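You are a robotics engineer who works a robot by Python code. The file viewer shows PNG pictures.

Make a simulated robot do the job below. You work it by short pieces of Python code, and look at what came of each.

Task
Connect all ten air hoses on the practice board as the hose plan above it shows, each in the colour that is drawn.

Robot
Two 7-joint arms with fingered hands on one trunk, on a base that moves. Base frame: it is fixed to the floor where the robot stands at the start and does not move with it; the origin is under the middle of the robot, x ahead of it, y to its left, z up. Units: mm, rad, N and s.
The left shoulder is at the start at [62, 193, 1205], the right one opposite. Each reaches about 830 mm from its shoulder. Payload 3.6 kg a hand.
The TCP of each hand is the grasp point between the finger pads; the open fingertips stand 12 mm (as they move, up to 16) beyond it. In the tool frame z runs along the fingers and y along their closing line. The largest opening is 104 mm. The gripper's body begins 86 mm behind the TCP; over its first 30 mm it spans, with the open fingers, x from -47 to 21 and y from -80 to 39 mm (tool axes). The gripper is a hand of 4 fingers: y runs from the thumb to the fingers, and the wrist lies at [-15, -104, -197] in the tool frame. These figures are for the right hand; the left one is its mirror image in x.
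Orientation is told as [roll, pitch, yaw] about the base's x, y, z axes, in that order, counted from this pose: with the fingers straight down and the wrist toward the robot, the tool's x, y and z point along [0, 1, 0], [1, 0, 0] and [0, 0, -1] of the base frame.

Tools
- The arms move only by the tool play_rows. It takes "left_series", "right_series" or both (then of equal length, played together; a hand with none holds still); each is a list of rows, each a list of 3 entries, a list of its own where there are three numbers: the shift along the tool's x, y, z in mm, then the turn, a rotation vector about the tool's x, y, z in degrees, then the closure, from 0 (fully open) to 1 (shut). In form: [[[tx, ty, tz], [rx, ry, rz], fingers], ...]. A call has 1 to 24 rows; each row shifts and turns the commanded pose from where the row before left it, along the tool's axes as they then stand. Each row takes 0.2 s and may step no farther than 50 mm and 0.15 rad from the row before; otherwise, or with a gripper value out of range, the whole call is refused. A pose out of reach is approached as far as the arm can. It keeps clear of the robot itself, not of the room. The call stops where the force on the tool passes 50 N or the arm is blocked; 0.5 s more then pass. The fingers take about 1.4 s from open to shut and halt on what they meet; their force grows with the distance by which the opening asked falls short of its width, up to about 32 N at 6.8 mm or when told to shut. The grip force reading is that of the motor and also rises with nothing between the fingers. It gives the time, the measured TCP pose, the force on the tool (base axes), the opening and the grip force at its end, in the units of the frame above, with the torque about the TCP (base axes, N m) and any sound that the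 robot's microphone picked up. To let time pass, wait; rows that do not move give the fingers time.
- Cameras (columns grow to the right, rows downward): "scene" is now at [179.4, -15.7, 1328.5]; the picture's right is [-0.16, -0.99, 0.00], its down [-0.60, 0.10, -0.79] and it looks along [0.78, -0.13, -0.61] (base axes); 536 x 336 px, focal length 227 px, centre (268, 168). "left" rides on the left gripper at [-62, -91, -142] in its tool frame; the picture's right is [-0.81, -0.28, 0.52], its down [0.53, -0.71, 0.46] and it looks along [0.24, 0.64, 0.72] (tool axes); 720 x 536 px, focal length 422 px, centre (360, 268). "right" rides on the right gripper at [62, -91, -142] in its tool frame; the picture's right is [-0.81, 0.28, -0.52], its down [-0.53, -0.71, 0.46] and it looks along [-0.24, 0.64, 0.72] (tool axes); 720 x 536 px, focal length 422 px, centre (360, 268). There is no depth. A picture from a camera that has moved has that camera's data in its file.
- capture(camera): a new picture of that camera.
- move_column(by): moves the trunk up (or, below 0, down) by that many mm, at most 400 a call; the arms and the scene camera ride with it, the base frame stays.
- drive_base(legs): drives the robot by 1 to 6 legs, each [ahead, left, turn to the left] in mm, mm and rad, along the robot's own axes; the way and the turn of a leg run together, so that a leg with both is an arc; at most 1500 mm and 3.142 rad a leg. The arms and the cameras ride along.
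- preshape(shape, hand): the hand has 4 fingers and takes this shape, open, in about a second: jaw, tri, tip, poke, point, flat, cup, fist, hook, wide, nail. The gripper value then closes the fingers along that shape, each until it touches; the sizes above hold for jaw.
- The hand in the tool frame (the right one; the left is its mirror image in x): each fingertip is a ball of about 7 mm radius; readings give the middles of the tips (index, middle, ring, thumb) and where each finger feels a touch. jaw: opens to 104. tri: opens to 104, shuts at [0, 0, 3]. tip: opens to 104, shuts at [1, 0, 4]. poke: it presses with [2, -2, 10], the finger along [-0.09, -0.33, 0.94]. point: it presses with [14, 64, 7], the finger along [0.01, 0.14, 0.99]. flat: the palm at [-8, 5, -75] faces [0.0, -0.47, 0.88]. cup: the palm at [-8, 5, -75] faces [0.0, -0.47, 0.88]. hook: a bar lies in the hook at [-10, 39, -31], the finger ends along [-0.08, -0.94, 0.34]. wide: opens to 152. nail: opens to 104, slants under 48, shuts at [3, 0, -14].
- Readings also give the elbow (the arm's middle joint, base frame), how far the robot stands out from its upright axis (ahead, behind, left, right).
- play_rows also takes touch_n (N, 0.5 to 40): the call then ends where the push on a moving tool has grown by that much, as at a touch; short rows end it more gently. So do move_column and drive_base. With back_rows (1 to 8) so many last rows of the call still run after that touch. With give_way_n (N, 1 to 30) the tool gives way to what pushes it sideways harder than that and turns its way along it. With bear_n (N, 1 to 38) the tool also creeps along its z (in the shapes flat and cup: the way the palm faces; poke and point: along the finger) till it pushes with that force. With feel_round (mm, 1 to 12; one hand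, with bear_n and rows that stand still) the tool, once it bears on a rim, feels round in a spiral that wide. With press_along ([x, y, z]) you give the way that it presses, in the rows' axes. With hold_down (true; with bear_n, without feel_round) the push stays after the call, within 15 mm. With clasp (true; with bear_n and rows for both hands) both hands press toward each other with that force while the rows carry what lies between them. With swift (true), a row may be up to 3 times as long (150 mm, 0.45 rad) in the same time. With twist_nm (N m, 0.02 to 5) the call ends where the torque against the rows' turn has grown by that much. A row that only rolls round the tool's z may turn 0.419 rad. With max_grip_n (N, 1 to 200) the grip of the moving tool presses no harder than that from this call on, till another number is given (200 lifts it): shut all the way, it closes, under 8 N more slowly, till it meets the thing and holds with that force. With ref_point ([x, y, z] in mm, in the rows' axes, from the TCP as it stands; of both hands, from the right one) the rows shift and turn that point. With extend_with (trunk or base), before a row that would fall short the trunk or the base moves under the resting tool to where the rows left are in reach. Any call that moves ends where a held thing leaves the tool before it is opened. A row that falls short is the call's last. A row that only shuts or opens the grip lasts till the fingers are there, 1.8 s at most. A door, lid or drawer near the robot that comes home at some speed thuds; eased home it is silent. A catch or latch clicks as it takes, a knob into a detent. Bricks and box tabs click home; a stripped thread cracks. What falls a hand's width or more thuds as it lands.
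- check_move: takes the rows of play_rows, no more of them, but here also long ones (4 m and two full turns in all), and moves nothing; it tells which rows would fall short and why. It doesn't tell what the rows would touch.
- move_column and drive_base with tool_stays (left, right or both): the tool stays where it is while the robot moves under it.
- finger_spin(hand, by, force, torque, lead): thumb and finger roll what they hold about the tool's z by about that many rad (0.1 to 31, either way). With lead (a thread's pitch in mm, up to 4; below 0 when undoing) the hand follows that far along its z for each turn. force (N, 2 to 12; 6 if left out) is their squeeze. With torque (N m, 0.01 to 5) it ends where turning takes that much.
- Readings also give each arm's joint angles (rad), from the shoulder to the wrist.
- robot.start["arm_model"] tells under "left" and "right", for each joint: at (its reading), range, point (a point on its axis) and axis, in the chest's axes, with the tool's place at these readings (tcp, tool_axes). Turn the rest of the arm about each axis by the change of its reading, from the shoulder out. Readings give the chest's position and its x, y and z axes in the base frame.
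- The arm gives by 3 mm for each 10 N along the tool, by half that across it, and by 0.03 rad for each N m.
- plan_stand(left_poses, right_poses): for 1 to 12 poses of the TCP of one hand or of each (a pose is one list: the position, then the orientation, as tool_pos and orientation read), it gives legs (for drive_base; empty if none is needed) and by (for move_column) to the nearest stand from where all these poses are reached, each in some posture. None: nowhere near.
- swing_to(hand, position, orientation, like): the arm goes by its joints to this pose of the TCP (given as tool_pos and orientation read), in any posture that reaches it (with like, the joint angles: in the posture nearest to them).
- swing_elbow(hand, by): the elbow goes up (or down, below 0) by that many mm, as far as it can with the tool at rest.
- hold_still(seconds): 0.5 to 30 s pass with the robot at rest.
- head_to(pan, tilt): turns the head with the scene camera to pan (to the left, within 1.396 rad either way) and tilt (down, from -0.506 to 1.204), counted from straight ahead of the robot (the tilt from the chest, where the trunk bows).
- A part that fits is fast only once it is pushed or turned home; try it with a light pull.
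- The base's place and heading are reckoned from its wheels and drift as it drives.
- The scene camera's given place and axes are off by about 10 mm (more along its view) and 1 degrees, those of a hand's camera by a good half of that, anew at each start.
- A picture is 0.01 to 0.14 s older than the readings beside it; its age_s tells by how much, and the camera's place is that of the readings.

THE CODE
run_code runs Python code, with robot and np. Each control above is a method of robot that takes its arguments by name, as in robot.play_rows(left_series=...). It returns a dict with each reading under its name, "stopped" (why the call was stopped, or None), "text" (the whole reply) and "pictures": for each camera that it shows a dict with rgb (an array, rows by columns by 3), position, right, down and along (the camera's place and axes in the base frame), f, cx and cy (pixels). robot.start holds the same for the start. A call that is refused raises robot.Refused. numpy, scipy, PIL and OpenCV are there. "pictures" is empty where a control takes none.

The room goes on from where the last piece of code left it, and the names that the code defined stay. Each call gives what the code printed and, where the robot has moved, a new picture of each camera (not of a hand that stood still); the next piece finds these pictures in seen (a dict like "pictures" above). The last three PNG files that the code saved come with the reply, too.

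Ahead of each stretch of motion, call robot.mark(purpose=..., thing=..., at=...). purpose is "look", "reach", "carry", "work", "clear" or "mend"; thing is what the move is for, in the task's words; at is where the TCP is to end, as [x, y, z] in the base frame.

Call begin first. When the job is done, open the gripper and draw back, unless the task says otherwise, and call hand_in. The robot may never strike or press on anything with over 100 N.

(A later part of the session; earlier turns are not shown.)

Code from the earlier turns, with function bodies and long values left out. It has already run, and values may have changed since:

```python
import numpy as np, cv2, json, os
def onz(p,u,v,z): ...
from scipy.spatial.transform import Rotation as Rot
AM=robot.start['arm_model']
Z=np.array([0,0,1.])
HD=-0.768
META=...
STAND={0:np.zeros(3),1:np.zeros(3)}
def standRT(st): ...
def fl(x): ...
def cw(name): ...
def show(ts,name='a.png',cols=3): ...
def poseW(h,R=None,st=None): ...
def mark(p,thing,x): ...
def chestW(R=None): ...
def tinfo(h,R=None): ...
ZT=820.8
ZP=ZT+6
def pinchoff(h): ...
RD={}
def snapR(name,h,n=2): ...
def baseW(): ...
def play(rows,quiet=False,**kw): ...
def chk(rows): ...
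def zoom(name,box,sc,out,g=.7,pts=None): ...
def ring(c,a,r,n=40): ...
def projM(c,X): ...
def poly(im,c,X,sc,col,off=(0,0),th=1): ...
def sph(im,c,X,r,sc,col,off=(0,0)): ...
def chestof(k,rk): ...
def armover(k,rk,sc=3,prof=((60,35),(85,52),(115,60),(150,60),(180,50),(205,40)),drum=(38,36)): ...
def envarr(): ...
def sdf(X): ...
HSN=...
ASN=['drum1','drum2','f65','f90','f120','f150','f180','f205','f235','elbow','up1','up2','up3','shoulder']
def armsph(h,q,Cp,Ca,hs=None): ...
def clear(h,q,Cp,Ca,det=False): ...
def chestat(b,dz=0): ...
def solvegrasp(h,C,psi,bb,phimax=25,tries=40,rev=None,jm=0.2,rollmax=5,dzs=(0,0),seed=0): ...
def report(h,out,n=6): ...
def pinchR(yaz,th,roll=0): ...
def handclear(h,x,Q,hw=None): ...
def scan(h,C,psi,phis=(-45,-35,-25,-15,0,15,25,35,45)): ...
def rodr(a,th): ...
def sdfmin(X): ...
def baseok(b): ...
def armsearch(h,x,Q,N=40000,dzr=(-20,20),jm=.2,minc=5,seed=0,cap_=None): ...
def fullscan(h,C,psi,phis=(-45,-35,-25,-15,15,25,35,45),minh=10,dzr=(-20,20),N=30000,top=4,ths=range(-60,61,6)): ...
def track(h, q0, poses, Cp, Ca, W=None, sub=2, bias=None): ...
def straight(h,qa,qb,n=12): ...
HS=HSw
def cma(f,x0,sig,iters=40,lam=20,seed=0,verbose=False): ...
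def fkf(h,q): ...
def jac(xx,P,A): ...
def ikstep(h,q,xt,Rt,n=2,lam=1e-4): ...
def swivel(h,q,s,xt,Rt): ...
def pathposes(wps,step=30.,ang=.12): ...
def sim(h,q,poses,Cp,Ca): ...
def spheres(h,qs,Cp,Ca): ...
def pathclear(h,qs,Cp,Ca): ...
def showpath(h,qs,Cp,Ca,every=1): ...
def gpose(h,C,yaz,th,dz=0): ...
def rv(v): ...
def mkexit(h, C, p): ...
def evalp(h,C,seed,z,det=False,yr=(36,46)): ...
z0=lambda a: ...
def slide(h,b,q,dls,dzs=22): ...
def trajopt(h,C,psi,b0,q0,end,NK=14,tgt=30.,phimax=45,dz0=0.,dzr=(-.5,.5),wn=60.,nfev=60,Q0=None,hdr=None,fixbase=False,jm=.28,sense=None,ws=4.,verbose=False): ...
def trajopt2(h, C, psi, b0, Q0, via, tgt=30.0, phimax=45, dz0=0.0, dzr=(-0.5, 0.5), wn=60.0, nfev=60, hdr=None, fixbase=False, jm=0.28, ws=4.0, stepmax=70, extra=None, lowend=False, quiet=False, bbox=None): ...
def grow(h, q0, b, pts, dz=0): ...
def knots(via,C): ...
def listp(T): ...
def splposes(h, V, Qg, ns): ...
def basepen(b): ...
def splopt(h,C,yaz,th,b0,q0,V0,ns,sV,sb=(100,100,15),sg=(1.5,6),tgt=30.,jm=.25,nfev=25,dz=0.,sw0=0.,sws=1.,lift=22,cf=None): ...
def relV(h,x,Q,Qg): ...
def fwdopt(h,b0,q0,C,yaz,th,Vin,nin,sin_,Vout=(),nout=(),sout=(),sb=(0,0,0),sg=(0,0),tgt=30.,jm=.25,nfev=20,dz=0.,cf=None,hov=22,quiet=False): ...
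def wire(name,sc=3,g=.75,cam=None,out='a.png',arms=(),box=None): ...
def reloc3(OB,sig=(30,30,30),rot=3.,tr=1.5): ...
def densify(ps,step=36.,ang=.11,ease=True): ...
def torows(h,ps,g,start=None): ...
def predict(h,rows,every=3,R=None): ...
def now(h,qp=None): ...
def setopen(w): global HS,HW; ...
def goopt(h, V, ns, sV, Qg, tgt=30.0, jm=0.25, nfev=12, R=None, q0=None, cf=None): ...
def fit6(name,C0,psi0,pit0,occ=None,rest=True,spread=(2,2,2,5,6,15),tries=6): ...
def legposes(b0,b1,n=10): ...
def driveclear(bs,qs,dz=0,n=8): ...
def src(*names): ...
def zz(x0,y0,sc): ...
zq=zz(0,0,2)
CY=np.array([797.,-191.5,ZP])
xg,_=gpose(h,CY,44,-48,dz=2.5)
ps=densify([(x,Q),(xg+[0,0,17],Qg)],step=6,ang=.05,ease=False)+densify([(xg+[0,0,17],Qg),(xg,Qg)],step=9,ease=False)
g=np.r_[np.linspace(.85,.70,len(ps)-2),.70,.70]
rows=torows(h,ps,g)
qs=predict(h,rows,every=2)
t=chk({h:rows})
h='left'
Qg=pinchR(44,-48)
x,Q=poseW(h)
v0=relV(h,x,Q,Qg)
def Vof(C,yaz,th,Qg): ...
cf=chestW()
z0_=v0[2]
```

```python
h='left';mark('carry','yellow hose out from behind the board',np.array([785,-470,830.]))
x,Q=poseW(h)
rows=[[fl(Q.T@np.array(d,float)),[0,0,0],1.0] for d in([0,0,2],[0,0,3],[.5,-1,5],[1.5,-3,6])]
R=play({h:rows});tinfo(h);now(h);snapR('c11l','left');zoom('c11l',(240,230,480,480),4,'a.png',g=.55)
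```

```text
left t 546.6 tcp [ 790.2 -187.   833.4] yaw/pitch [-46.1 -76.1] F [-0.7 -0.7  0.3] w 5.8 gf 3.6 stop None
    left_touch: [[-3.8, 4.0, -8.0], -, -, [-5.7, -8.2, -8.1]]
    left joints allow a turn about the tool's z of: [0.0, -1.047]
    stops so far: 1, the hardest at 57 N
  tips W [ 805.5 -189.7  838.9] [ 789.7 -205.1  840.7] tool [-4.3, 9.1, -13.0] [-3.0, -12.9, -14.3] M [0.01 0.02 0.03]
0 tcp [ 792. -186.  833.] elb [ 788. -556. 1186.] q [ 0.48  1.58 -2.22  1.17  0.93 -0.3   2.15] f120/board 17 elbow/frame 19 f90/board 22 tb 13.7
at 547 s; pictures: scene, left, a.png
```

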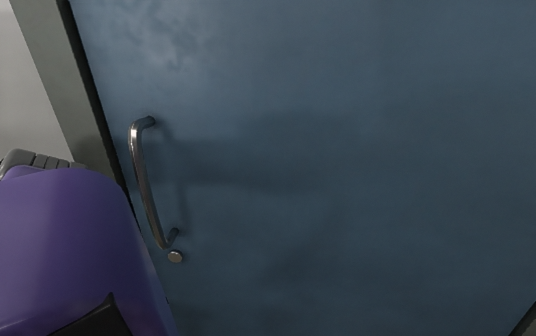

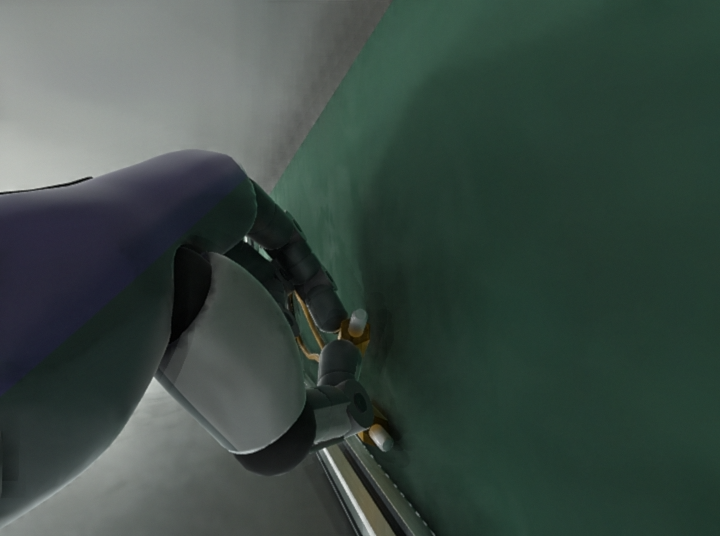

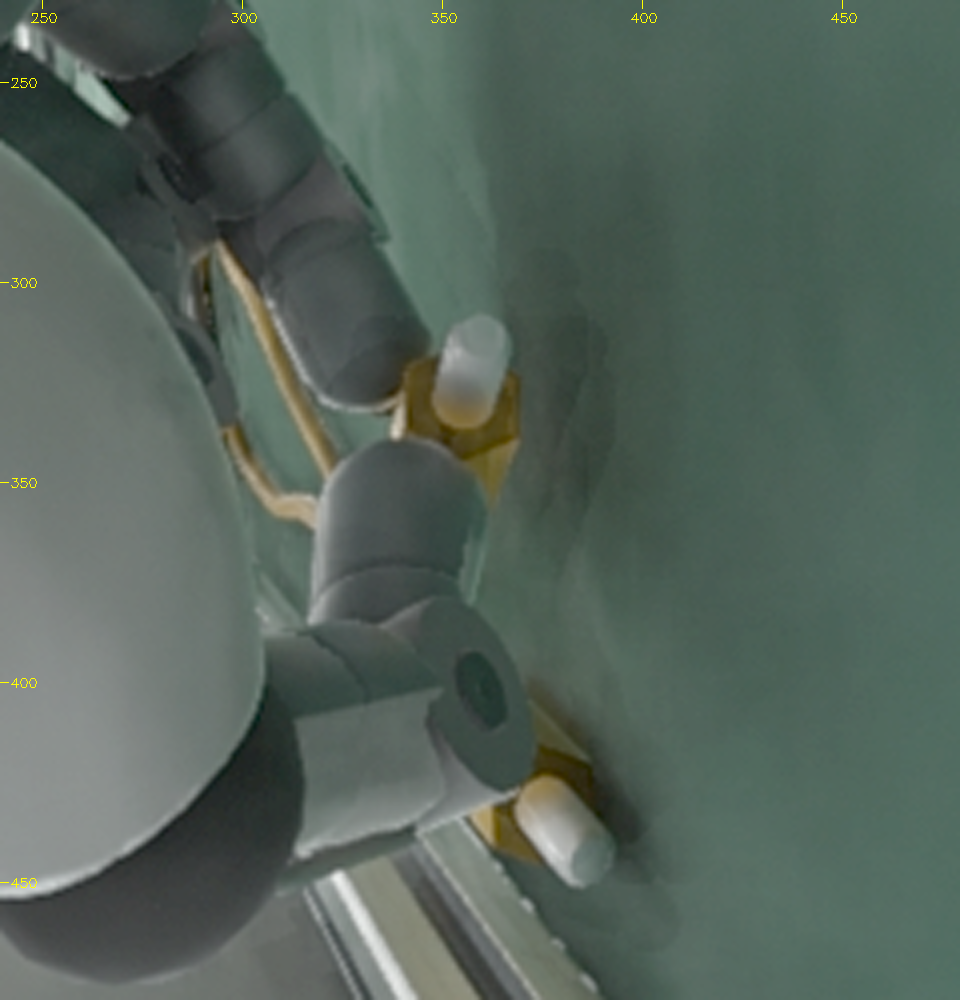

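```python
h='left';setopen(12);x,Q=poseW(h);Qg=pinchR(44,-48);v0=relV(h,x,Q,Qg);cf=chestW()
def mkout(yazE,thE,CE,nfev=8):
    vE=Vof([CE[0],CE[1],ZT+18],yazE,thE,Qg)
    Vv=np.array([[808,-250,ZT+32,-8,-6,6],[809,-330,ZT+42,-20,-3,1],[809,-420,ZT+56,-35,0,-8],[(809+CE[0])/2,CE[1]+2,ZT+44,*(vE[3:]*.5+np.array([-42,0,-11])*.5)],vE])
    return goopt(h,Vv,[2,3,3,2,2],[[6,0,3,4,4,4],[6,0,3,4,4,4],[6,0,3,4,4,4],[6,3,3,4,4,4],[0]*6],Qg,nfev=nfev,tgt=26)
TO={}
for key in[(30,-20,780,-466),(20,-20,780,-466),(14,-24,785,-468),(24,-12,775,-468)]:
    print(key,end=' ');TO[key]=T=mkout(key[0],key[1],key[2:]);showpath(h,T['qs'][-3:],*cf)
```

```text
(30, -20, 780, -466) cost 471 min clear 13.2 rail 15.8 qE [ 1.46  2.27 -2.35  2.21  0.14 -0.99  2.14] margin 0.21
0 tcp [ 784. -460.  857.] elb [ 674. -508. 1347.] q [ 1.08  2.29 -2.08  2.17  0.27 -0.55  1.85] f120/board 18 f150/board 20 elbow/board 20 tb 37.2
1 tcp [ 780. -460.  845.] elb [ 654. -489. 1326.] q [ 1.25  2.3  -2.2   2.2   0.18 -0.71  1.95] f120/board 16 f150/board 16 elbow/board 17 tb 29.3
2 tcp [ 777. -459.  826.] elb [ 647. -472. 1285.] q [ 1.46  2.27 -2.35  2.21  0.14 -0.99  2.14] elbow/board 13 idip/footR 15 ipip/footR 18 tb 12.5
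(20, -20, 780, -466) cost 487 min clear 11.7 rail 21.0 qE [ 1.4   2.26 -2.39  2.21 -0.07 -0.91  2.19] margin 0.18
0 tcp [ 785. -460.  856.] elb [ 668. -503. 1343.] q [ 1.12  2.3  -2.13  2.19  0.14 -0.62  2.06] f120/board 17 f150/board 18 elbow/board 19 tb 39.5
1 tcp [ 781. -460.  844.] elb [ 653. -488. 1325.] q [ 1.25  2.3  -2.25  2.2   0.02 -0.73  2.12] f120/board 16 f150/board 16 elbow/board 17 tb 30.7
2 tcp [ 778. -459.  826.] elb [ 651. -476. 1294.] q [ 1.4   2.26 -2.39  2.21 -0.07 -0.91  2.19] elbow/board 11 f235/board 19 f150/board 20 tb 12.5
(14, -24, 785, -468) cost 449 min clear 13.4 rail 20.5 qE [ 1.44  2.27 -2.4   2.21 -0.1  -0.95  2.06] margin 0.16
0 tcp [ 789. -468.  858.] elb [ 673. -508. 1349.] q [ 1.07  2.3  -2.11  2.19 -0.02 -0.51  1.85] f120/board 18 f150/board 20 elbow/board 22 tb 38.1
1 tcp [ 786. -467.  846.] elb [ 654. -490. 1328.] q [ 1.23  2.31 -2.23  2.21 -0.09 -0.66  1.93] f120/board 16 f150/board 17 elbow/board 18 tb 29.8
2 tcp [ 784. -460.  827.] elb [ 647. -473. 1287.] q [ 1.44  2.27 -2.4   2.21 -0.1  -0.95  2.06] elbow/board 13 f235/board 20 f150/board 22 tb 12.4
(24, -12, 775, -468) cost 313 min clear 16.6 rail 20.1 qE [ 1.36  2.29 -2.41  2.19 -0.18 -0.81  2.41] margin 0.16
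0 tcp [ 778. -461.  859.] elb [ 676. -511. 1350.] q [ 1.05  2.29 -2.14  2.21  0.01 -0.62  2.25] f120/board 20 elbow/board 22 f150/board 22 tb 43.8
1 tcp [ 775. -462.  847.] elb [ 659. -494. 1334.] q [ 1.19  2.3  -2.25  2.22 -0.09 -0.7   2.31] f120/board 16 f150/board 18 elbow/board 18 tb 34.9
2 tcp [ 774. -463.  825.] elb [ 646. -477. 1303.] q [ 1.36  2.29 -2.41  2.19 -0.18 -0.81  2.41] elbow/board 16 f120/board 17 f150/board 18 tb 12.6
at 547 s; pictures: none, as the robot has not moved
```

```python
ks=list(RD.keys());i0=ks.index('c0s')
for k in ks[max(0,i0-34):i0]:
    R_=RD[k]
    if META[k][0]!='left': continue
    st=META[k][1];x_,Q_=poseW('left',R_,st);xx,yy,a=R_['robot x, y, heading'];Rm,t=standRT(STAND[st]);p=Rm@np.array([xx,yy,0])+t
    print(k,R_['time_s'],'base',p[:2].round(0),round(np.degrees(a-HD+STAND[st][2])),'pinch',(x_+Q_@pinchoff('left')).round(0),'q',np.round(R_['left_joint angles'],2),'w',R_['left_grip_width'],R_['left_gripper_force'],'y',Q_[:,1].round(2),'z',Q_[:,2].round(2))
```

```text
b7rh 424.4 base [  18. -138.] 0 pinch [659. -82. 883.] q [ 1.54  0.05 -1.2   0.98  0.44 -1.71  2.52] w 6.5 3.4 y [ 0.01  0.98 -0.18] z [ 0.36 -0.17 -0.92]
b7th 425.6 base [  18. -138.] 0 pinch [660. -80. 886.] q [ 1.53  0.06 -1.2   1.    0.43 -1.72  2.54] w 6.5 2.9 y [ 0.01  0.98 -0.18] z [ 0.39 -0.17 -0.91]
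b7sh 429.4 base [  18. -138.] 0 pinch [673. -81. 885.] q [ 1.54  0.03 -1.2   0.93  0.39 -1.66  2.55] w 5.0 26.0 y [ 0.01  0.98 -0.18] z [ 0.43 -0.16 -0.89]
b7sxh 430.7 base [  18. -138.] 0 pinch [668. -82. 885.] q [ 1.52  0.06 -1.2   1.    0.38 -1.69  2.56] w 3.6 26.3 y [ 0.01  0.98 -0.18] z [ 0.43 -0.16 -0.89]
l40 432.6 base [  18. -138.] 0 pinch [635. -76. 915.] q [ 1.52  0.15 -1.2   1.27  0.42 -1.86  2.62] w 22.3 0.0 y [ 0.01  0.98 -0.18] z [ 0.44 -0.16 -0.89]
v2 446.0 base [-181. -137.] 124 pinch [-602.  110.  946.] q [ 1.27  1.45 -1.64  2.16 -1.53 -0.59  2.61] w 22.3 0.0 y [-0.01  0.66  0.75] z [-0.04  0.75 -0.66]
w2 482.4 base [  342. -1073.] -7 pinch [ 800. -916.  945.] q [ 1.28  1.46 -1.64  2.17 -1.52 -0.59  2.6 ] w 22.3 0.0 y [ 0.51 -0.42  0.75] z [ 0.59 -0.46 -0.66]
w4 485.8 base [  342. -1073.] -7 pinch [ 792. -474.  908.] q [ 1.07  1.71 -1.3   1.76  0.16 -0.82  1.39] w 31.8 0.1 y [0.92 0.3  0.24] z [ 0.04  0.55 -0.83]
w6 487.8 base [  342. -1073.] -7 pinch [ 830. -348.  846.] q [ 1.17  1.27 -1.22  0.85  0.55 -0.61  0.56] w 31.0 0.1 y [0.94 0.35 0.01] z [-0.23  0.64 -0.74]
k3c 491.2 base [  342. -1073.] -7 pinch [ 827. -355.  829.] q [ 1.13  1.25 -1.22  0.83  0.54 -0.58  0.59] w 11.0 4.1 y [ 0.94  0.34 -0.  ] z [-0.23  0.63 -0.75]
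k3l 492.2 base [  342. -1073.] -7 pinch [ 823. -358.  852.] q [ 1.14  1.33 -1.2   0.96  0.55 -0.64  0.59] w 6.6 3.2 y [ 0.94  0.34 -0.  ] z [-0.23  0.63 -0.75]
w8 495.8 base [  342. -1073.] -7 pinch [ 789. -480. 1170.] q [ 1.28  1.84 -0.76  1.95  0.65 -1.35  0.27] w 0.0 4.5 y [0.98 0.18 0.04] z [-0.13  0.83 -0.55]
w10 498.5 base [  342. -1073.] -7 pinch [ 785. -475.  856.] q [ 1.08  1.66 -1.32  1.51  0.8  -0.44  0.82] w 25.3 0.1 y [0.97 0.23 0.  ] z [-0.07  0.29 -0.96]
k4b 499.7 base [  342. -1073.] -7 pinch [ 784. -479.  832.] q [ 1.04  1.61 -1.34  1.43  0.91 -0.32  0.78] w 25.3 0.0 y [ 0.97  0.24 -0.  ] z [-0.05  0.2  -0.98]
k4c 501.4 base [  342. -1073.] -7 pinch [ 784. -479.  832.] q [ 1.04  1.61 -1.34  1.43  0.91 -0.32  0.78] w 6.9 6.7 y [0.97 0.24 0.  ] z [-0.05  0.2  -0.98]
k4l 502.4 base [  342. -1073.] -7 pinch [ 784. -474.  857.] q [ 1.04  1.66 -1.3   1.46  1.02 -0.35  0.66] w 6.8 6.0 y [0.97 0.24 0.  ] z [-0.05  0.2  -0.98]
w12 506.4 base [  342. -1073.] -7 pinch [ 746. -503. 1237.] q [ 1.3   1.87 -0.41  1.78  1.18 -1.56 -0.  ] w 4.6 8.9 y [ 0.98  0.17 -0.09] z [-0.18  0.57 -0.8 ]
w14 510.1 base [  342. -1073.] -7 pinch [ 581. -450. 1296.] q [ 1.37  2.21 -0.52  1.81  1.2  -1.76 -0.03] w 5.1 8.9 y [ 0.81  0.55 -0.21] z [-0.53  0.53 -0.66]
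w16 523.2 base [  342. -1073.] -7 pinch [ 438. -436.  831.] q [ 1.84  2.41 -2.32  1.91  0.03 -0.58  1.28] w 4.9 9.4 y [ 0.79  0.61 -0.  ] z [-0.28  0.36 -0.89]
at 547 s; pictures: none, as the robot has not moved
```

```python
h='left';bS0=np.array([341.5,-1072.7,-6.8])
def stays(h,q,b0,b1,x,Q,n=10,dz=2.):
    qs=[];nm=HSN+ASN;rgq=np.array(AM[h]['range'])
    for b in legposes(np.array(b0,float),np.array(b1,float),n):
        Cp,Ca=chestat(b,dz);q,e=ikstep(h,q,Ca.T@(x-Cp),Ca.T@Q,3);qs.append(q);print(b.round(0),end=' ');showpath(h,[q],Cp,Ca)
    return np.array(qs)
Vv=np.array([[808,-250,ZT+32,-8,-6,6],[809,-330,ZT+42,-20,-3,1],[809,-420,ZT+56,-35,0,-8],[795,-472,ZT+48,-43,3,-14]])
T=goopt(h,Vv,[2,3,3,2],[[6,0,3,4,4,4],[6,0,3,4,4,4],[6,0,3,4,4,4],[3,0,1,4,4,4]],Qg,nfev=8,tgt=26);print(T['V'].round(1));showpath(h,T['qs'],*cf)
qs=stays(h,T['qs'][-1],baseW(),bS0,*T['ps'][-1])
```

```text
cost 65 min clear 17.1 rail 19.0 qE [ 0.64  2.17 -1.85  1.97  0.71 -0.09  1.85] margin 0.35
[[ 799.7 -195.6  841.1    0.    -0.1   -0.1]
 [ 811.6 -250.   852.1   -6.9   -6.2    5. ]
 [ 809.7 -330.   862.4  -20.3   -3.5    1.1]
 [ 808.7 -420.   876.8  -34.8   -0.7   -8.3]
 [ 795.  -472.   868.8  -43.1    3.3  -13.8]]
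0 tcp [ 792. -186.  833.] elb [ 788. -556. 1186.] q [ 0.48  1.58 -2.22  1.17  0.93 -0.3   2.15] f120/board 17 elbow/frame 19 f90/board 22 tb 13.7
1 tcp [ 800. -214.  838.] elb [ 788. -555. 1218.] q [ 0.54  1.69 -2.15  1.28  0.96 -0.34  2.11] elbow/frame 19 f120/board 21 f235/frame 22 tb 19.6
2 tcp [ 804. -242.  842.] elb [ 785. -554. 1245.] q [ 0.58  1.78 -2.09  1.39  0.95 -0.36  2.08] f120/board 23 elbow/frame 23 f235/frame 25 tb 25.7
3 tcp [ 804. -269.  846.] elb [ 780. -554. 1267.] q [ 0.59  1.86 -2.04  1.49  0.93 -0.35  2.05] f120/board 22 f90/board 26 elbow/frame 28 tb 28.4
4 tcp [ 803. -296.  848.] elb [ 775. -555. 1287.] q [ 0.59  1.92 -2.    1.58  0.9  -0.32  2.01] f120/board 22 f90/board 25 back1/wall 30 tb 29.7
5 tcp [ 802. -324.  851.] elb [ 770. -557. 1304.] q [ 0.59  1.98 -1.96  1.66  0.89 -0.29  1.98] f120/board 23 f90/board 26 drum1/board 28 tb 31.4
6 tcp [ 802. -354.  856.] elb [ 762. -558. 1323.] q [ 0.6   2.05 -1.93  1.74  0.85 -0.25  1.95] f120/board 24 f90/board 26 drum1/board 27 tb 35.4
7 tcp [ 802. -386.  862.] elb [ 752. -559. 1340.] q [ 0.63  2.11 -1.91  1.82  0.79 -0.21  1.93] f120/board 25 f90/board 27 drum1/board 28 tb 40.1
8 tcp [ 802. -415.  865.] elb [ 746. -560. 1351.] q [ 0.63  2.15 -1.88  1.89  0.76 -0.16  1.9 ] idip/footR 21 itip/footR 21 f120/board 28 tb 41.7
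9 tcp [ 797. -443.  862.] elb [ 743. -561. 1356.] q [ 0.64  2.17 -1.86  1.93  0.74 -0.12  1.87] idip/footR 18 itip/footR 21 ipip/footR 25 tb 38.2
10 tcp [ 788. -468.  856.] elb [ 742. -560. 1356.] q [ 0.64  2.17 -1.85  1.97  0.71 -0.09  1.85] mpip/footR 27 rpip/footR 30 idip/footR 30 tb 30.9
[ 364. -832.  -52.] 0 tcp [ 788. -468.  856.] elb [ 742. -563. 1356.] q [ 0.65  2.18 -1.86  1.97  0.71 -0.08  1.85] mpip/footR 27 rpip/footR 30 idip/footR 30 tb 30.9
[ 354. -855.  -47.] 0 tcp [ 788. -468.  856.] elb [ 741. -582. 1350.] q [ 0.43  2.14 -1.66  1.9   0.77 -0.01  1.84] mpip/footR 27 rpip/footR 30 idip/footR 30 tb 30.9
[ 345. -878.  -43.] 0 tcp [ 788. -468.  856.] elb [ 740. -602. 1343.] q [ 0.18  2.13 -1.45  1.83  0.79  0.07  1.86] mpip/footR 27 rpip/footR 30 idip/footR 30 tb 30.9
[ 337. -901.  -38.] 0 tcp [ 788. -468.  856.] elb [ 737. -621. 1334.] q [-0.04  2.15 -1.26  1.75  0.79  0.14  1.91] mpip/footR 27 rpip/footR 30 idip/footR 30 tb 30.9
[ 332. -926.  -34.] 0 tcp [ 788. -468.  856.] elb [ 731. -638. 1324.] q [-0.23  2.18 -1.1   1.66  0.77  0.22  1.97] mpip/footR 27 rpip/footR 30 idip/footR 30 tb 30.9
[ 329. -950.  -29.] 0 tcp [ 788. -468.  856.] elb [ 724. -652. 1313.] q [-0.38  2.23 -0.98  1.57  0.74  0.28  2.03] mpip/footR 27 rpip/footR 30 idip/footR 30 tb 30.9
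[ 328. -975.  -25.] 0 tcp [ 788. -468.  856.] elb [ 716. -665. 1301.] q [-0.5   2.27 -0.89  1.48  0.71  0.35  2.09] mpip/footR 27 rpip/footR 30 idip/footR 30 tb 30.9
[  328. -1000.   -20.] 0 tcp [ 788. -468.  856.] elb [ 707. -677. 1288.] q [-0.61  2.32 -0.81  1.38  0.69  0.41  2.13] mpip/footR 27 rpip/footR 30 idip/footR 30 tb 30.9
[  331. -1024.   -16.] 0 tcp [ 788. -468.  856.] elb [ 698. -687. 1275.] q [-0.71  2.36 -0.75  1.27  0.67  0.48  2.17] mpip/footR 27 rpip/footR 30 idip/footR 30 tb 30.9
[  335. -1049.   -11.] 0 tcp [ 788. -468.  856.] elb [ 688. -697. 1260.] q [-0.79  2.41 -0.69  1.15  0.65  0.55  2.21] mpip/footR 27 rpip/footR 30 idip/footR 30 tb 30.9
[  342. -1073.    -7.] 0 tcp [ 788. -468.  856.] elb [ 677. -705. 1243.] q [-0.88  2.45 -0.65  1.02  0.64  0.62  2.25] mpip/footR 27 rpip/footR 30 idip/footR 30 tb 30.9
at 547 s; pictures: none, as the robot has not moved
```

```python
h='left';xE,QE=T['ps'][-1];TX=T
Cp,Ca=chestat(bS0,2.);showpath(h,[np.array([1.04,1.61,-1.34,1.43,.91,-.32,.78])],Cp,Ca)
Qs=pinchR(20,-12);xs,_=gpose(h,np.array([788,-472]),20,-12,dz=4)
qd,er=sim(h,qs[-1],densify([(xE,QE),(xs,Qs)],step=10,ang=.06),Cp,Ca);showpath(h,qd[-1:],Cp,Ca)
for sgn in(1,-1):
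    q=qs[-1].copy()
    for k in range(8):
        q,e=swivel(h,q,sgn*.35,Ca.T@(xE-Cp),Ca.T@QE);print(sgn,end=' ');showpath(h,[q],Cp,Ca)
x12,Q12=poseW(h,RD['w12'],META['w12'][1]);x14,Q14=poseW(h,RD['w14'],META['w14'][1])
psL=densify([(xs,Qs),(xs+[0,0,100],Qs),(x12,Q12),(x14,Q14)],step=50,ang=.15)
ql,er=sim(h,qd[-1],psL,Cp,Ca);print(er);showpath(h,ql,Cp,Ca,2)
```

```text
0 tcp [ 788. -477.  815.] elb [ 478. -581. 1197.] q [ 1.04  1.61 -1.34  1.43  0.91 -0.32  0.78] rpip/footR 19 mpip/footR 27 rtip/footR 35 tb 2.4
0 tcp [ 787. -466.  819.] elb [ 533. -597. 1242.] q [-0.31  1.84 -0.3   1.43  0.43 -0.22  1.67] mpip/footR 18 rpip/footR 18 ipip/footR 25 tb 6.6
1 0 tcp [ 788. -468.  856.] elb [ 690. -721. 1230.] q [-0.96  2.52 -0.78  1.02  0.91  0.69  2.13] mpip/footR 27 rpip/footR 30 idip/footR 30 tb 30.9
1 0 tcp [ 788. -468.  856.] elb [ 701. -738. 1210.] q [-1.06  2.59 -0.93  1.02  1.17  0.79  2.05] f150/handle 22 mpip/footR 27 f180/handle 27 tb 30.9
1 0 tcp [ 788. -468.  856.] elb [ 707. -753. 1185.] q [-1.17  2.65 -1.1   1.02  1.42  0.91  2.  ] f150/handle 13 f180/handle 19 f120/handle 21 tb 30.9
1 0 tcp [ 788. -468.  856.] elb [ 709. -764. 1155.] q [-1.3   2.7  -1.27  1.02  1.65  1.05  1.99] f150/handle 9 f120/handle 17 f180/handle 17 tb 30.9
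1 0 tcp [ 788. -468.  856.] elb [ 703. -769. 1123.] q [-1.44  2.72 -1.46  1.02  1.87  1.18  2.02] f150/handle 11 f120/handle 16 f180/handle 21 tb 30.9
1 0 tcp [ 788. -468.  856.] elb [ 692. -768. 1092.] q [-1.58  2.73 -1.64  1.02  2.09  1.31  2.08] f150/handle 18 f120/handle 21 mpip/footR 27 tb 30.9
1 0 tcp [ 788. -468.  856.] elb [ 675. -761. 1065.] q [-1.72  2.71 -1.83  1.02  2.31  1.42  2.16] mpip/footR 27 f150/handle 29 f120/handle 30 tb 30.9
1 0 tcp [ 788. -468.  856.] elb [ 653. -749. 1043.] q [-1.85  2.66 -2.01  1.02  2.54  1.51  2.27] mpip/footR 27 rpip/footR 30 idip/footR 30 tb 30.9
-1 0 tcp [ 788. -468.  856.] elb [ 664. -690. 1251.] q [-0.81  2.38 -0.53  1.02  0.36  0.58  2.4 ] mpip/footR 27 rpip/footR 30 idip/footR 30 tb 30.9
-1 0 tcp [ 788. -468.  856.] elb [ 650. -676. 1256.] q [-0.76  2.31 -0.42  1.02  0.08  0.56  2.55] mpip/footR 27 rpip/footR 30 idip/footR 30 tb 30.9
-1 0 tcp [ 788. -468.  856.] elb [ 635. -662. 1257.] q [-0.72  2.23 -0.31  1.02 -0.2   0.56  2.71] mpip/footR 27 rpip/footR 30 idip/footR 30 tb 30.9
-1 0 tcp [ 788. -468.  856.] elb [ 620. -648. 1254.] q [-0.68  2.15 -0.18  1.02 -0.47  0.59  2.86] mpip/footR 27 rpip/footR 30 idip/footR 30 tb 30.9
-1 0 tcp [ 788. -468.  856.] elb [ 603. -635. 1248.] q [-0.67  2.07 -0.03  1.02 -0.74  0.64  2.99] mpip/footR 27 rpip/footR 30 idip/footR 30 tb 30.9
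-1 0 tcp [ 788. -468.  856.] elb [ 586. -622. 1237.] q [-0.68  1.98  0.15  1.02 -0.99  0.72  3.1 ] mpip/footR 27 rpip/footR 30 idip/footR 30 tb 30.9
-1 0 tcp [ 788. -468.  856.] elb [ 571. -612. 1223.] q [-0.75  1.89  0.38  1.02 -1.2   0.81  3.16] mpip/footR 27 rpip/footR 30 idip/footR 30 tb 30.9
-1 0 tcp [ 788. -468.  856.] elb [ 560. -606. 1209.] q [-0.87  1.83  0.64  1.02 -1.36  0.88  3.19] mpip/footR 27 rpip/footR 30 idip/footR 30 tb 30.9
18.752229866377082
0 tcp [ 787. -467.  842.] elb [ 534. -601. 1265.] q [-0.17  1.9  -0.45  1.48  0.45 -0.2   1.69] itip/footR 31 idip/footR 32 palm2/board 32 tb 29.7
2 tcp [ 787. -467.  935.] elb [ 540. -635. 1349.] q [ 0.04  2.18 -0.72  1.61  0.53 -0.09  1.77] palm2/board 35 palm/board 38 flange/board 41 tb 122.2
4 tcp [ 781. -474. 1039.] elb [ 550. -705. 1427.] q [ 0.09  2.52 -0.85  1.73  0.59  0.03  1.8 ] back1/frame 49 rtip/board 49 tip_j/board 53 tb 225.9
6 tcp [ 768. -485. 1141.] elb [ 548. -784. 1476.] q [ 0.11  2.83 -0.97  1.77  0.58  0.22  1.83] back1/frame 53 ikn/frame 54 rtip/board 56 tb 326.8
8 tcp [ 749. -492. 1217.] elb [ 534. -837. 1496.] q [ 0.15  3.01 -1.06  1.78  0.53  0.35  1.81] rtip/board 62 ttip/board 66 itip/board 67 tb 399.8
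10 tcp [ 701. -482. 1259.] elb [ 552. -878. 1494.] q [ 0.06  3.14 -1.23  1.77  0.49  0.46  1.9 ] rpip/board 34 mpip/board 45 rkn/board 46 tb 438.0
12 tcp [ 601. -449. 1285.] elb [ 552. -881. 1494.] q [ 0.04  3.16 -1.45  1.8   0.41  0.48  1.91] rkn/board 49 mpip/board 49 rpip/board 51 tb 460.7
13 tcp [ 573. -440. 1288.] elb [ 552. -876. 1494.] q [ 0.04  3.14 -1.5   1.81  0.39  0.47  1.9 ] back2/board 70 ikn/board 70 back1/board 72 tb 462.5
at 547 s; pictures: none, as the robot has not moved
```

```python
h='left';rows=torows(h,densify([poseW(h)]+TX['ps'][1:],step=22,ang=.08),1.0)
qs=predict(h,rows,every=0);t=chk({h:rows})
if 'every row' in t:
    R=play({h:rows});tinfo(h);now(h,qs[-1]);snapR('c12l','left');wire('c12l',sc=2,out='b.png',g=.6)
```

```text
least clearance 18.1 rail 18.9 bench 51.9 joint margin 0.37 err 2.0
check: every row is in reach
left fingertips at the last pose, as now bent (base frame): [[726.0, -571.0, 863.0], [736.0, -571.0, 907.0], [741.0, -557.0, 918.0], [709.0, -566.0, 875.0]]
  left ends at [ 788. -468.  856.] max n tcp 804 cam 861 min z 835
left t 550.2 tcp [ 792.1 -460.8  858.2] yaw/pitch [-88.8 -36.8] F [-0.1  0.8  0.2] w 0.1 gf 4.5 stop stopped in row 15 (left hand): the held thing left the tool; the commanded pose is now the measured one
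    left joints allow a turn about the tool's z of: [6.283, -2.967]
    stops so far: 1, the hardest at 57 N
    stopped in row 15 (left hand): the held thing left the tool; the commanded pose is now the measured one
  tips W [ 803.9 -464.   866.8] [ 793.4 -466.3  872.8] tool [-4.4, 5.0, -13.4] [-2.4, -7.1, -13.7] M [ 0.   -0.02 -0.03]
0 tcp [ 793. -460.  858.] elb [ 744. -561. 1356.] q [ 0.64  2.17 -1.85  1.96  0.69 -0.09  1.89] idip/footR 24 ipip/footR 26 mpip/footR 27 tb 33.4
  joints - predicted [-0.01  0.   -0.   -0.01 -0.03 -0.01  0.05] elbow off 1.0
at 551 s; pictures: scene, left, b.png
```

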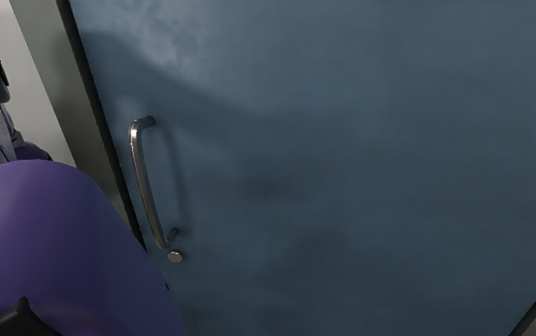

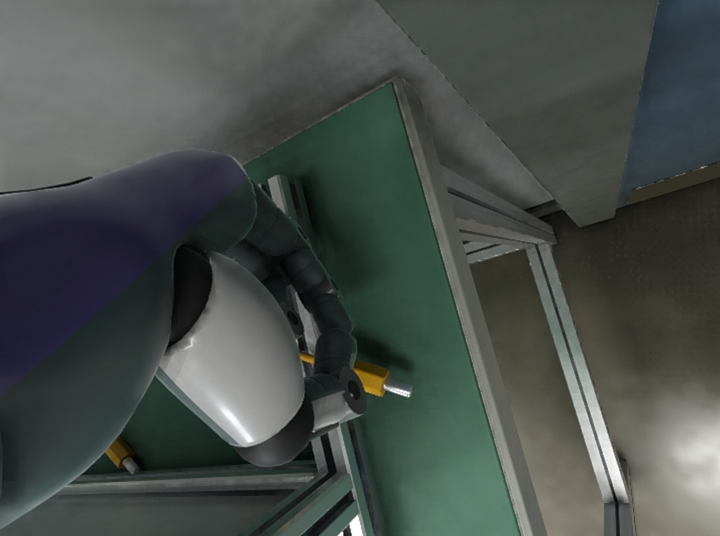

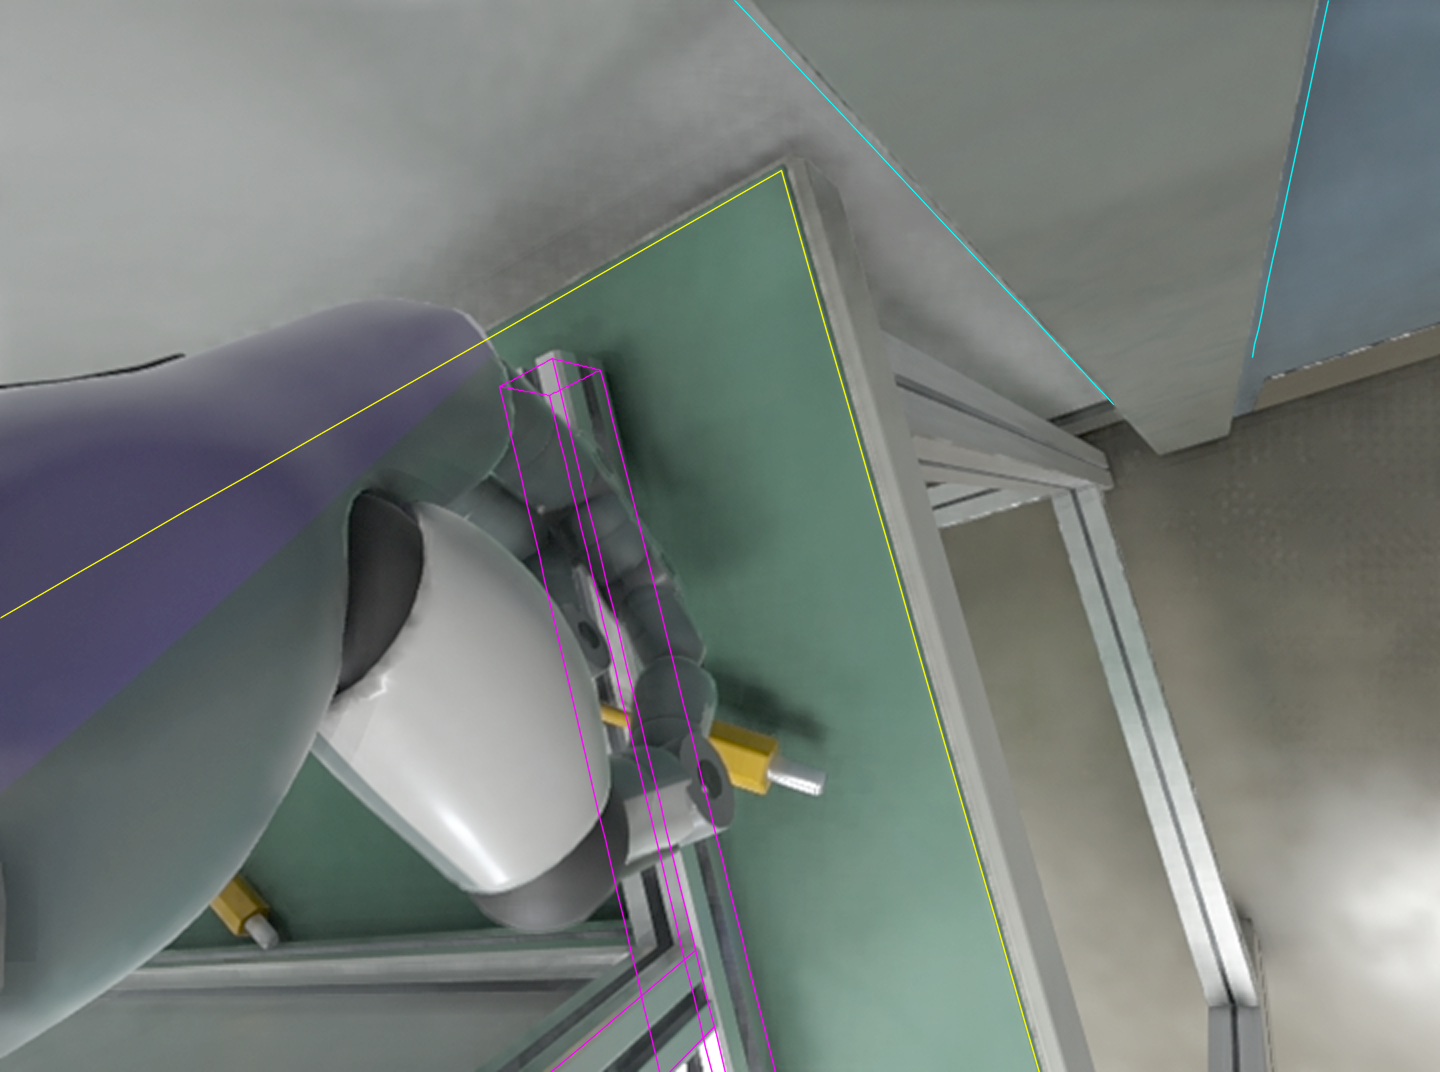

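```python
c=cw('c12l')
for z in(827,835,842): print(z,onz(c,*zq(733,757),z).round(1),onz(c,*zq(820,782),z).round(1))
print('hose on rail',onz(c,*zq(612,715),ZT+22).round(1),'Ya',onz(c,*zq(238,905),ZP).round(1),onz(c,*zq(271,942),ZP).round(1))
occ=[(zq(672,690),zq(700,790),21.),(zq(705,770),zq(710,800),14.)]
f6=fit6('c12l',onz(c,*zq(733,757),835),-92,-10,occ=occ,rest=False,spread=(2,3,4,5,10,15));show([f6['img']],'a.png',1);zoom('c12l',(280,320,440,440),7,'b.png',g=.6)
```

```text
827 [ 774.5 -445.2  827. ] [ 765.1 -467.3  827. ]
835 [ 775.7 -450.3  835. ] [ 766.8 -471.5  835. ]
842 [ 776.8 -454.8  842. ] [ 768.2 -475.1  842. ]
hose on rail [ 792.4 -423.4  842.8] Ya [ 752.6 -207.4  826.8] [ 737.7 -225.3  826.8]
c12l -297 C [ 771.9 -450.7  820.3] psi -99.2 pitch 28.5 spin 5 low -11.7
c12l -291 C [ 774.2 -466.7  841. ] psi -94.5 pitch 34.5 spin 3 low 8.3
c12l -281 C [ 773.7 -455.   828.8] psi -99.5 pitch 28.0 spin 5 low -3.2
at 551 s; pictures: a.png, b.png
```

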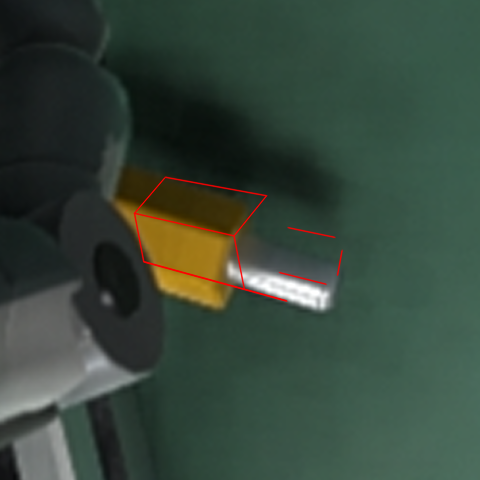

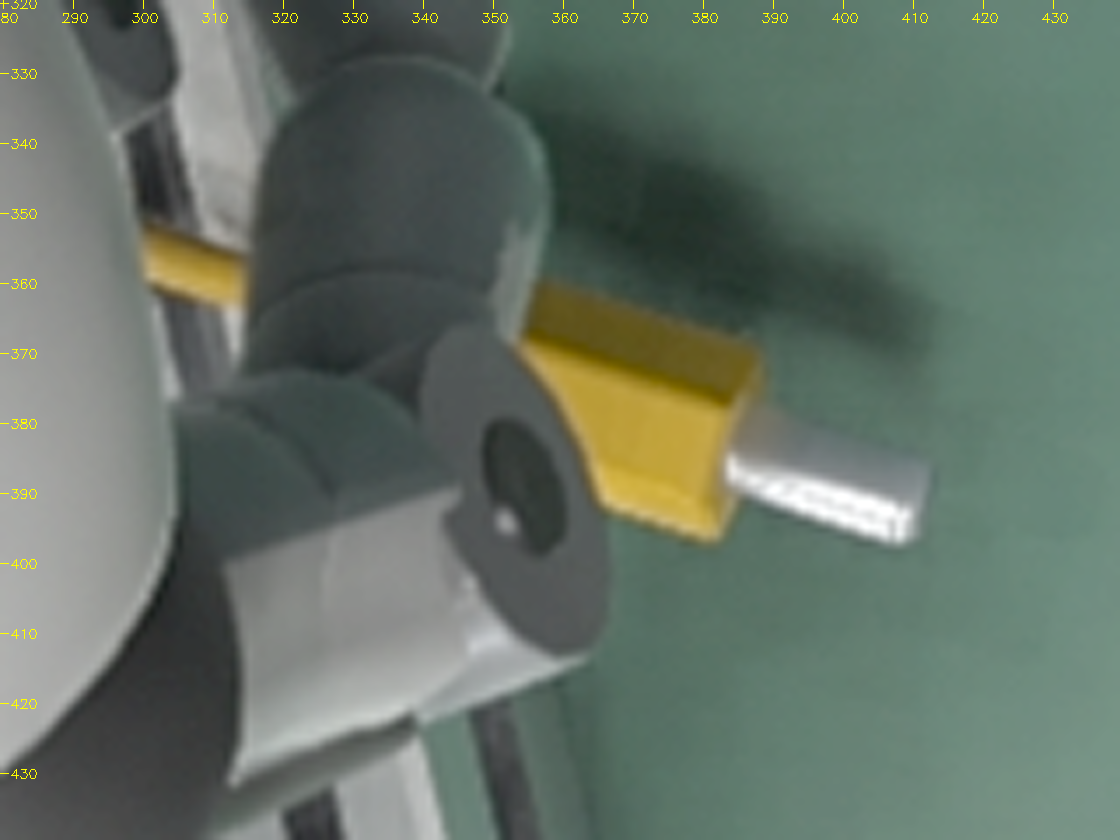

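```python
c=cw('c12l');z7=zz(280,320,7)
best=[]
for z,pit in[(836,-25),(834,-15),(840,-8),(832,-30)]:
    C0=onz(c,*z7(610,400),z)
    f6=fit6('c12l',C0,-113,pit,occ=occ,rest=False,spread=(1,1.5,2,3,5,12),tries=3);best.append(f6)
show([f['img'] for f in best],'a.png',2)
```

```text
c12l -397 C [ 778.8 -451.5  841.9] psi -124.7 pitch -21.5 spin -9 low 9.4
c12l -389 C [ 777.9 -449.4  837.7] psi -123.6 pitch -18.8 spin -10 low 6.3
c12l -383 C [ 776.7 -449.5  835.3] psi -117.9 pitch -5.4 spin -8 low 7.1
c12l -387 C [ 777.  -449.2  835.2] psi -120.2 pitch -9.8 spin -9 low 6.0
c12l -385 C [ 777.2 -450.5  837. ] psi -119.0 pitch -7.1 spin -7 low 8.4
c12l -321 C [ 777.6 -447.2  832.3] psi -123.5 pitch -11.3 spin 9 low 2.9
c12l -387 C [ 777.3 -450.   836.8] psi -120.5 pitch -10.7 spin -8 low 7.5
c12l -383 C [ 778.  -452.2  840.6] psi -120.6 pitch -11.3 spin -7 low 11.3
c12l -381 C [ 777.8 -452.5  840.4] psi -118.5 pitch -7.3 spin -6 low 11.9
c12l -385 C [ 777.4 -447.9  834.9] psi -123.5 pitch -18.2 spin -10 low 3.7
c12l -253 C [ 775.9 -447.6  834.7] psi -111.0 pitch -16.3 spin -12 low 4.2
c12l -253 C [ 776.4 -449.3  837.4] psi -111.2 pitch -16.5 spin -12 low 6.9
at 551 s; pictures: a.png
```

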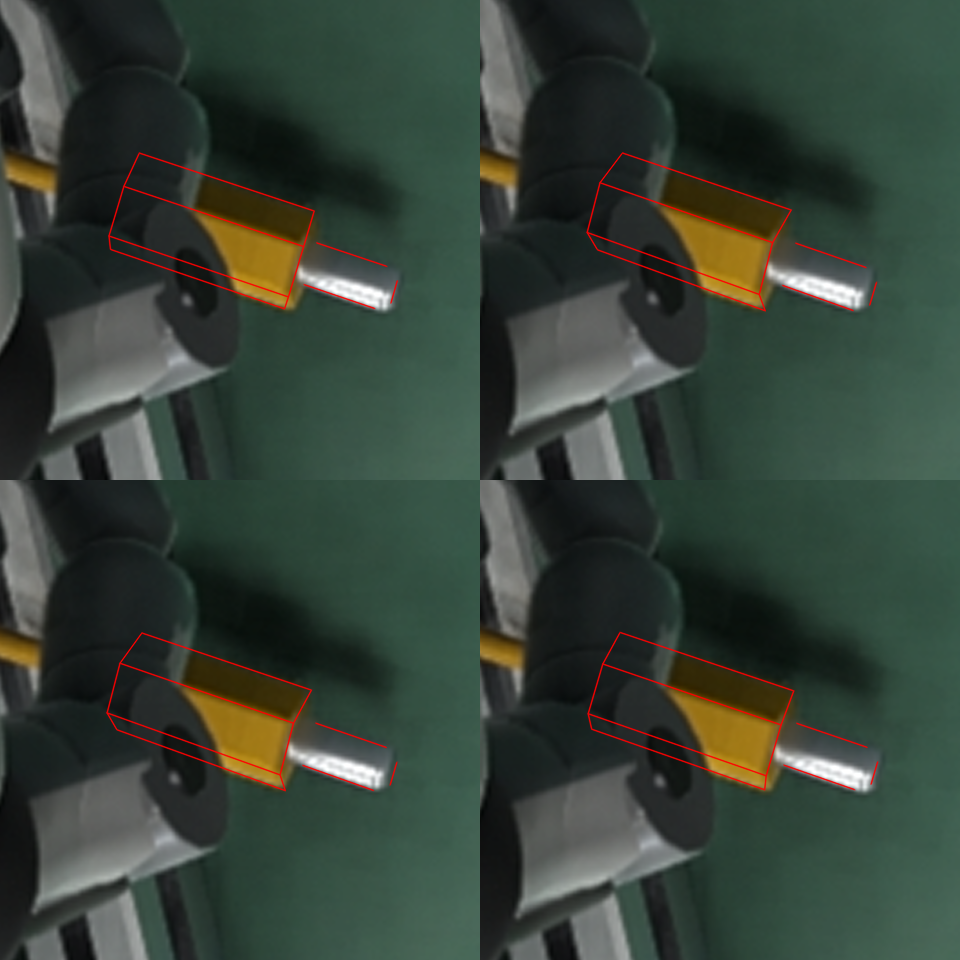

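```python
h='left';CY=np.array([777.5,-451,839.]);Cp,Ca=chestat(bS0,2.);setopen(26)
qP=np.array([1.04,1.61,-1.34,1.43,.91,-.32,.78])
for yaz in(-25,-18,-10,-2,6):
    for th in(-16,-24,-32):
        Qs=pinchR(yaz,th);xs=CY-Qs@pinchoff(h);q=qP.copy()
        for i in range(6): q,e=ikstep(h,q,Ca.T@(xs-Cp),Ca.T@Qs,3)
        print(yaz,th,end=' ');showpath(h,[q],Cp,Ca)
print(HS.round(0).tolist())
```

```text
-25 -16 0 tcp [ 781. -446.  826.] elb [ 483. -583. 1187.] q [ 1.55  1.58 -1.9   1.06  2.94 -0.5  -1.82] flange/board -19 palm2/board -16 link6/board -12 tb 12.7
-25 -24 0 tcp [ 782. -444.  827.] elb [ 500. -586. 1220.] q [-0.09  1.71 -0.51  1.22  0.63  0.33  0.62] tip_j/board -6 tip_j/footR -5 tmid/board -1 tb 12.6
-25 -32 0 tcp [ 783. -443.  828.] elb [ 463. -579. 1203.] q [ 1.26  1.66 -1.68  1.33  0.69  0.14  0.3 ] tip_j/board -6 tip_j/footR -5 tmid/board 1 tb 12.4
-18 -16 0 tcp [ 780. -445.  826.] elb [ 476. -581. 1192.] q [ 1.48  1.6  -1.82  1.15  2.83 -0.37 -1.62] flange/board -12 palm2/board -10 link6/board -6 tb 12.7
-18 -24 0 tcp [ 781. -443.  827.] elb [ 494. -585. 1223.] q [ 0.08  1.71 -0.64  1.29  0.74  0.19  0.57] tip_j/board -1 tip_j/footR -1 tmid/board 4 tb 12.6
-18 -32 0 tcp [ 782. -442.  828.] elb [ 452. -578. 1195.] q [ 1.75  1.68 -2.09  1.4   0.11 -0.04  0.89] tip_j/board -1 tip_j/footR 0 ttip/footR 6 tb 12.4
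-10 -16 0 tcp [ 780. -445.  826.] elb [ 472. -580. 1198.] q [ 1.27  1.62 -1.6   1.23  2.59 -0.24 -1.28] palm2/board -3 flange/board -3 link6/board 2 tb 12.7
-10 -24 0 tcp [ 780. -443.  827.] elb [ 481. -582. 1217.] q [ 0.47  1.68 -0.92  1.36  1.21  0.01  0.12] tip_j/board 4 tip_j/footR 4 ttip/footR 9 tb 12.6
-10 -32 0 tcp [ 780. -441.  828.] elb [ 465. -579. 1206.] q [ 1.17  1.66 -1.56  1.45  0.01 -0.19  1.16] tip_j/board 5 tip_j/footR 5 ttip/footR 9 tb 12.4
-2 -16 0 tcp [ 779. -445.  826.] elb [ 475. -581. 1206.] q [ 0.89  1.64 -1.25  1.3   2.03 -0.14 -0.58] palm2/board 2 flange/board 5 tip_j/board 10 tb 12.7
-2 -24 0 tcp [ 779. -443.  827.] elb [ 470. -580. 1207.] q [ 1.04  1.65 -1.4   1.41  0.66 -0.18  0.7 ] tip_j/board 10 tip_j/footR 10 ttip/footR 12 tb 12.6
-2 -32 0 tcp [ 779. -441.  828.] elb [ 470. -580. 1205.] q [ 1.05  1.65 -1.42  1.49  0.19 -0.34  1.08] tip_j/board 11 tip_j/footR 11 ttip/footR 12 tb 12.4
6 -16 0 tcp [ 778. -444.  826.] elb [ 473. -580. 1205.] q [ 0.99  1.64 -1.32  1.35  1.19 -0.2   0.35] palm2/board 8 itip/footR 10 idip/footR 12 tb 12.7
6 -24 0 tcp [ 778. -443.  827.] elb [ 472. -580. 1205.] q [ 1.04  1.64 -1.37  1.44  0.57 -0.32  0.88] itip/footR 10 idip/footR 13 ttip/footR 14 tb 12.6
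6 -32 0 tcp [ 778. -441.  828.] elb [ 475. -581. 1201.] q [ 1.04  1.63 -1.38  1.51  0.31 -0.49  1.05] itip/footR 10 idip/footR 14 ttip/footR 14 tb 12.4
[[-3.0, 21.0, -14.0, 8.0], [-5.0, 37.0, -22.0, 9.0], [-5.0, 48.0, -37.0, 10.0], [12.0, 45.0, -42.0, 10.0], [30.0, 45.0, -45.0, 10.0], [9.0, 5.0, -45.0, 10.0], [25.0, 0.0, -52.0, 10.0], [-5.0, 38.0, -62.0, 10.0], [30.0, 38.0, -65.0, 10.0], [-8.0, 25.0, -88.0, 15.0], [32.0, 25.0, -88.0, 15.0], [-2.0, -21.0, -15.0, 8.0], [-2.0, -46.0, -19.0, 10.0], [0.0, -48.0, -40.0, 10.0], [0.0, -45.0, -62.0, 15.0], [0.0, -42.0, -92.0, 22.0], [12.0, -15.0, -110.0, 30.0], [13.0, -45.0, -135.0, 35.0], [14.0, -62.0, -155.0, 36.0], [15.0, -80.0, -171.0, 36.0], [-67.0, -105.0, -157.0, 22.0], [-35.0, -90.0, -155.0, 12.0], [-40.0, -125.0, -175.0, 10.0]]
at 551 s; pictures: none, as the robot has not moved
```

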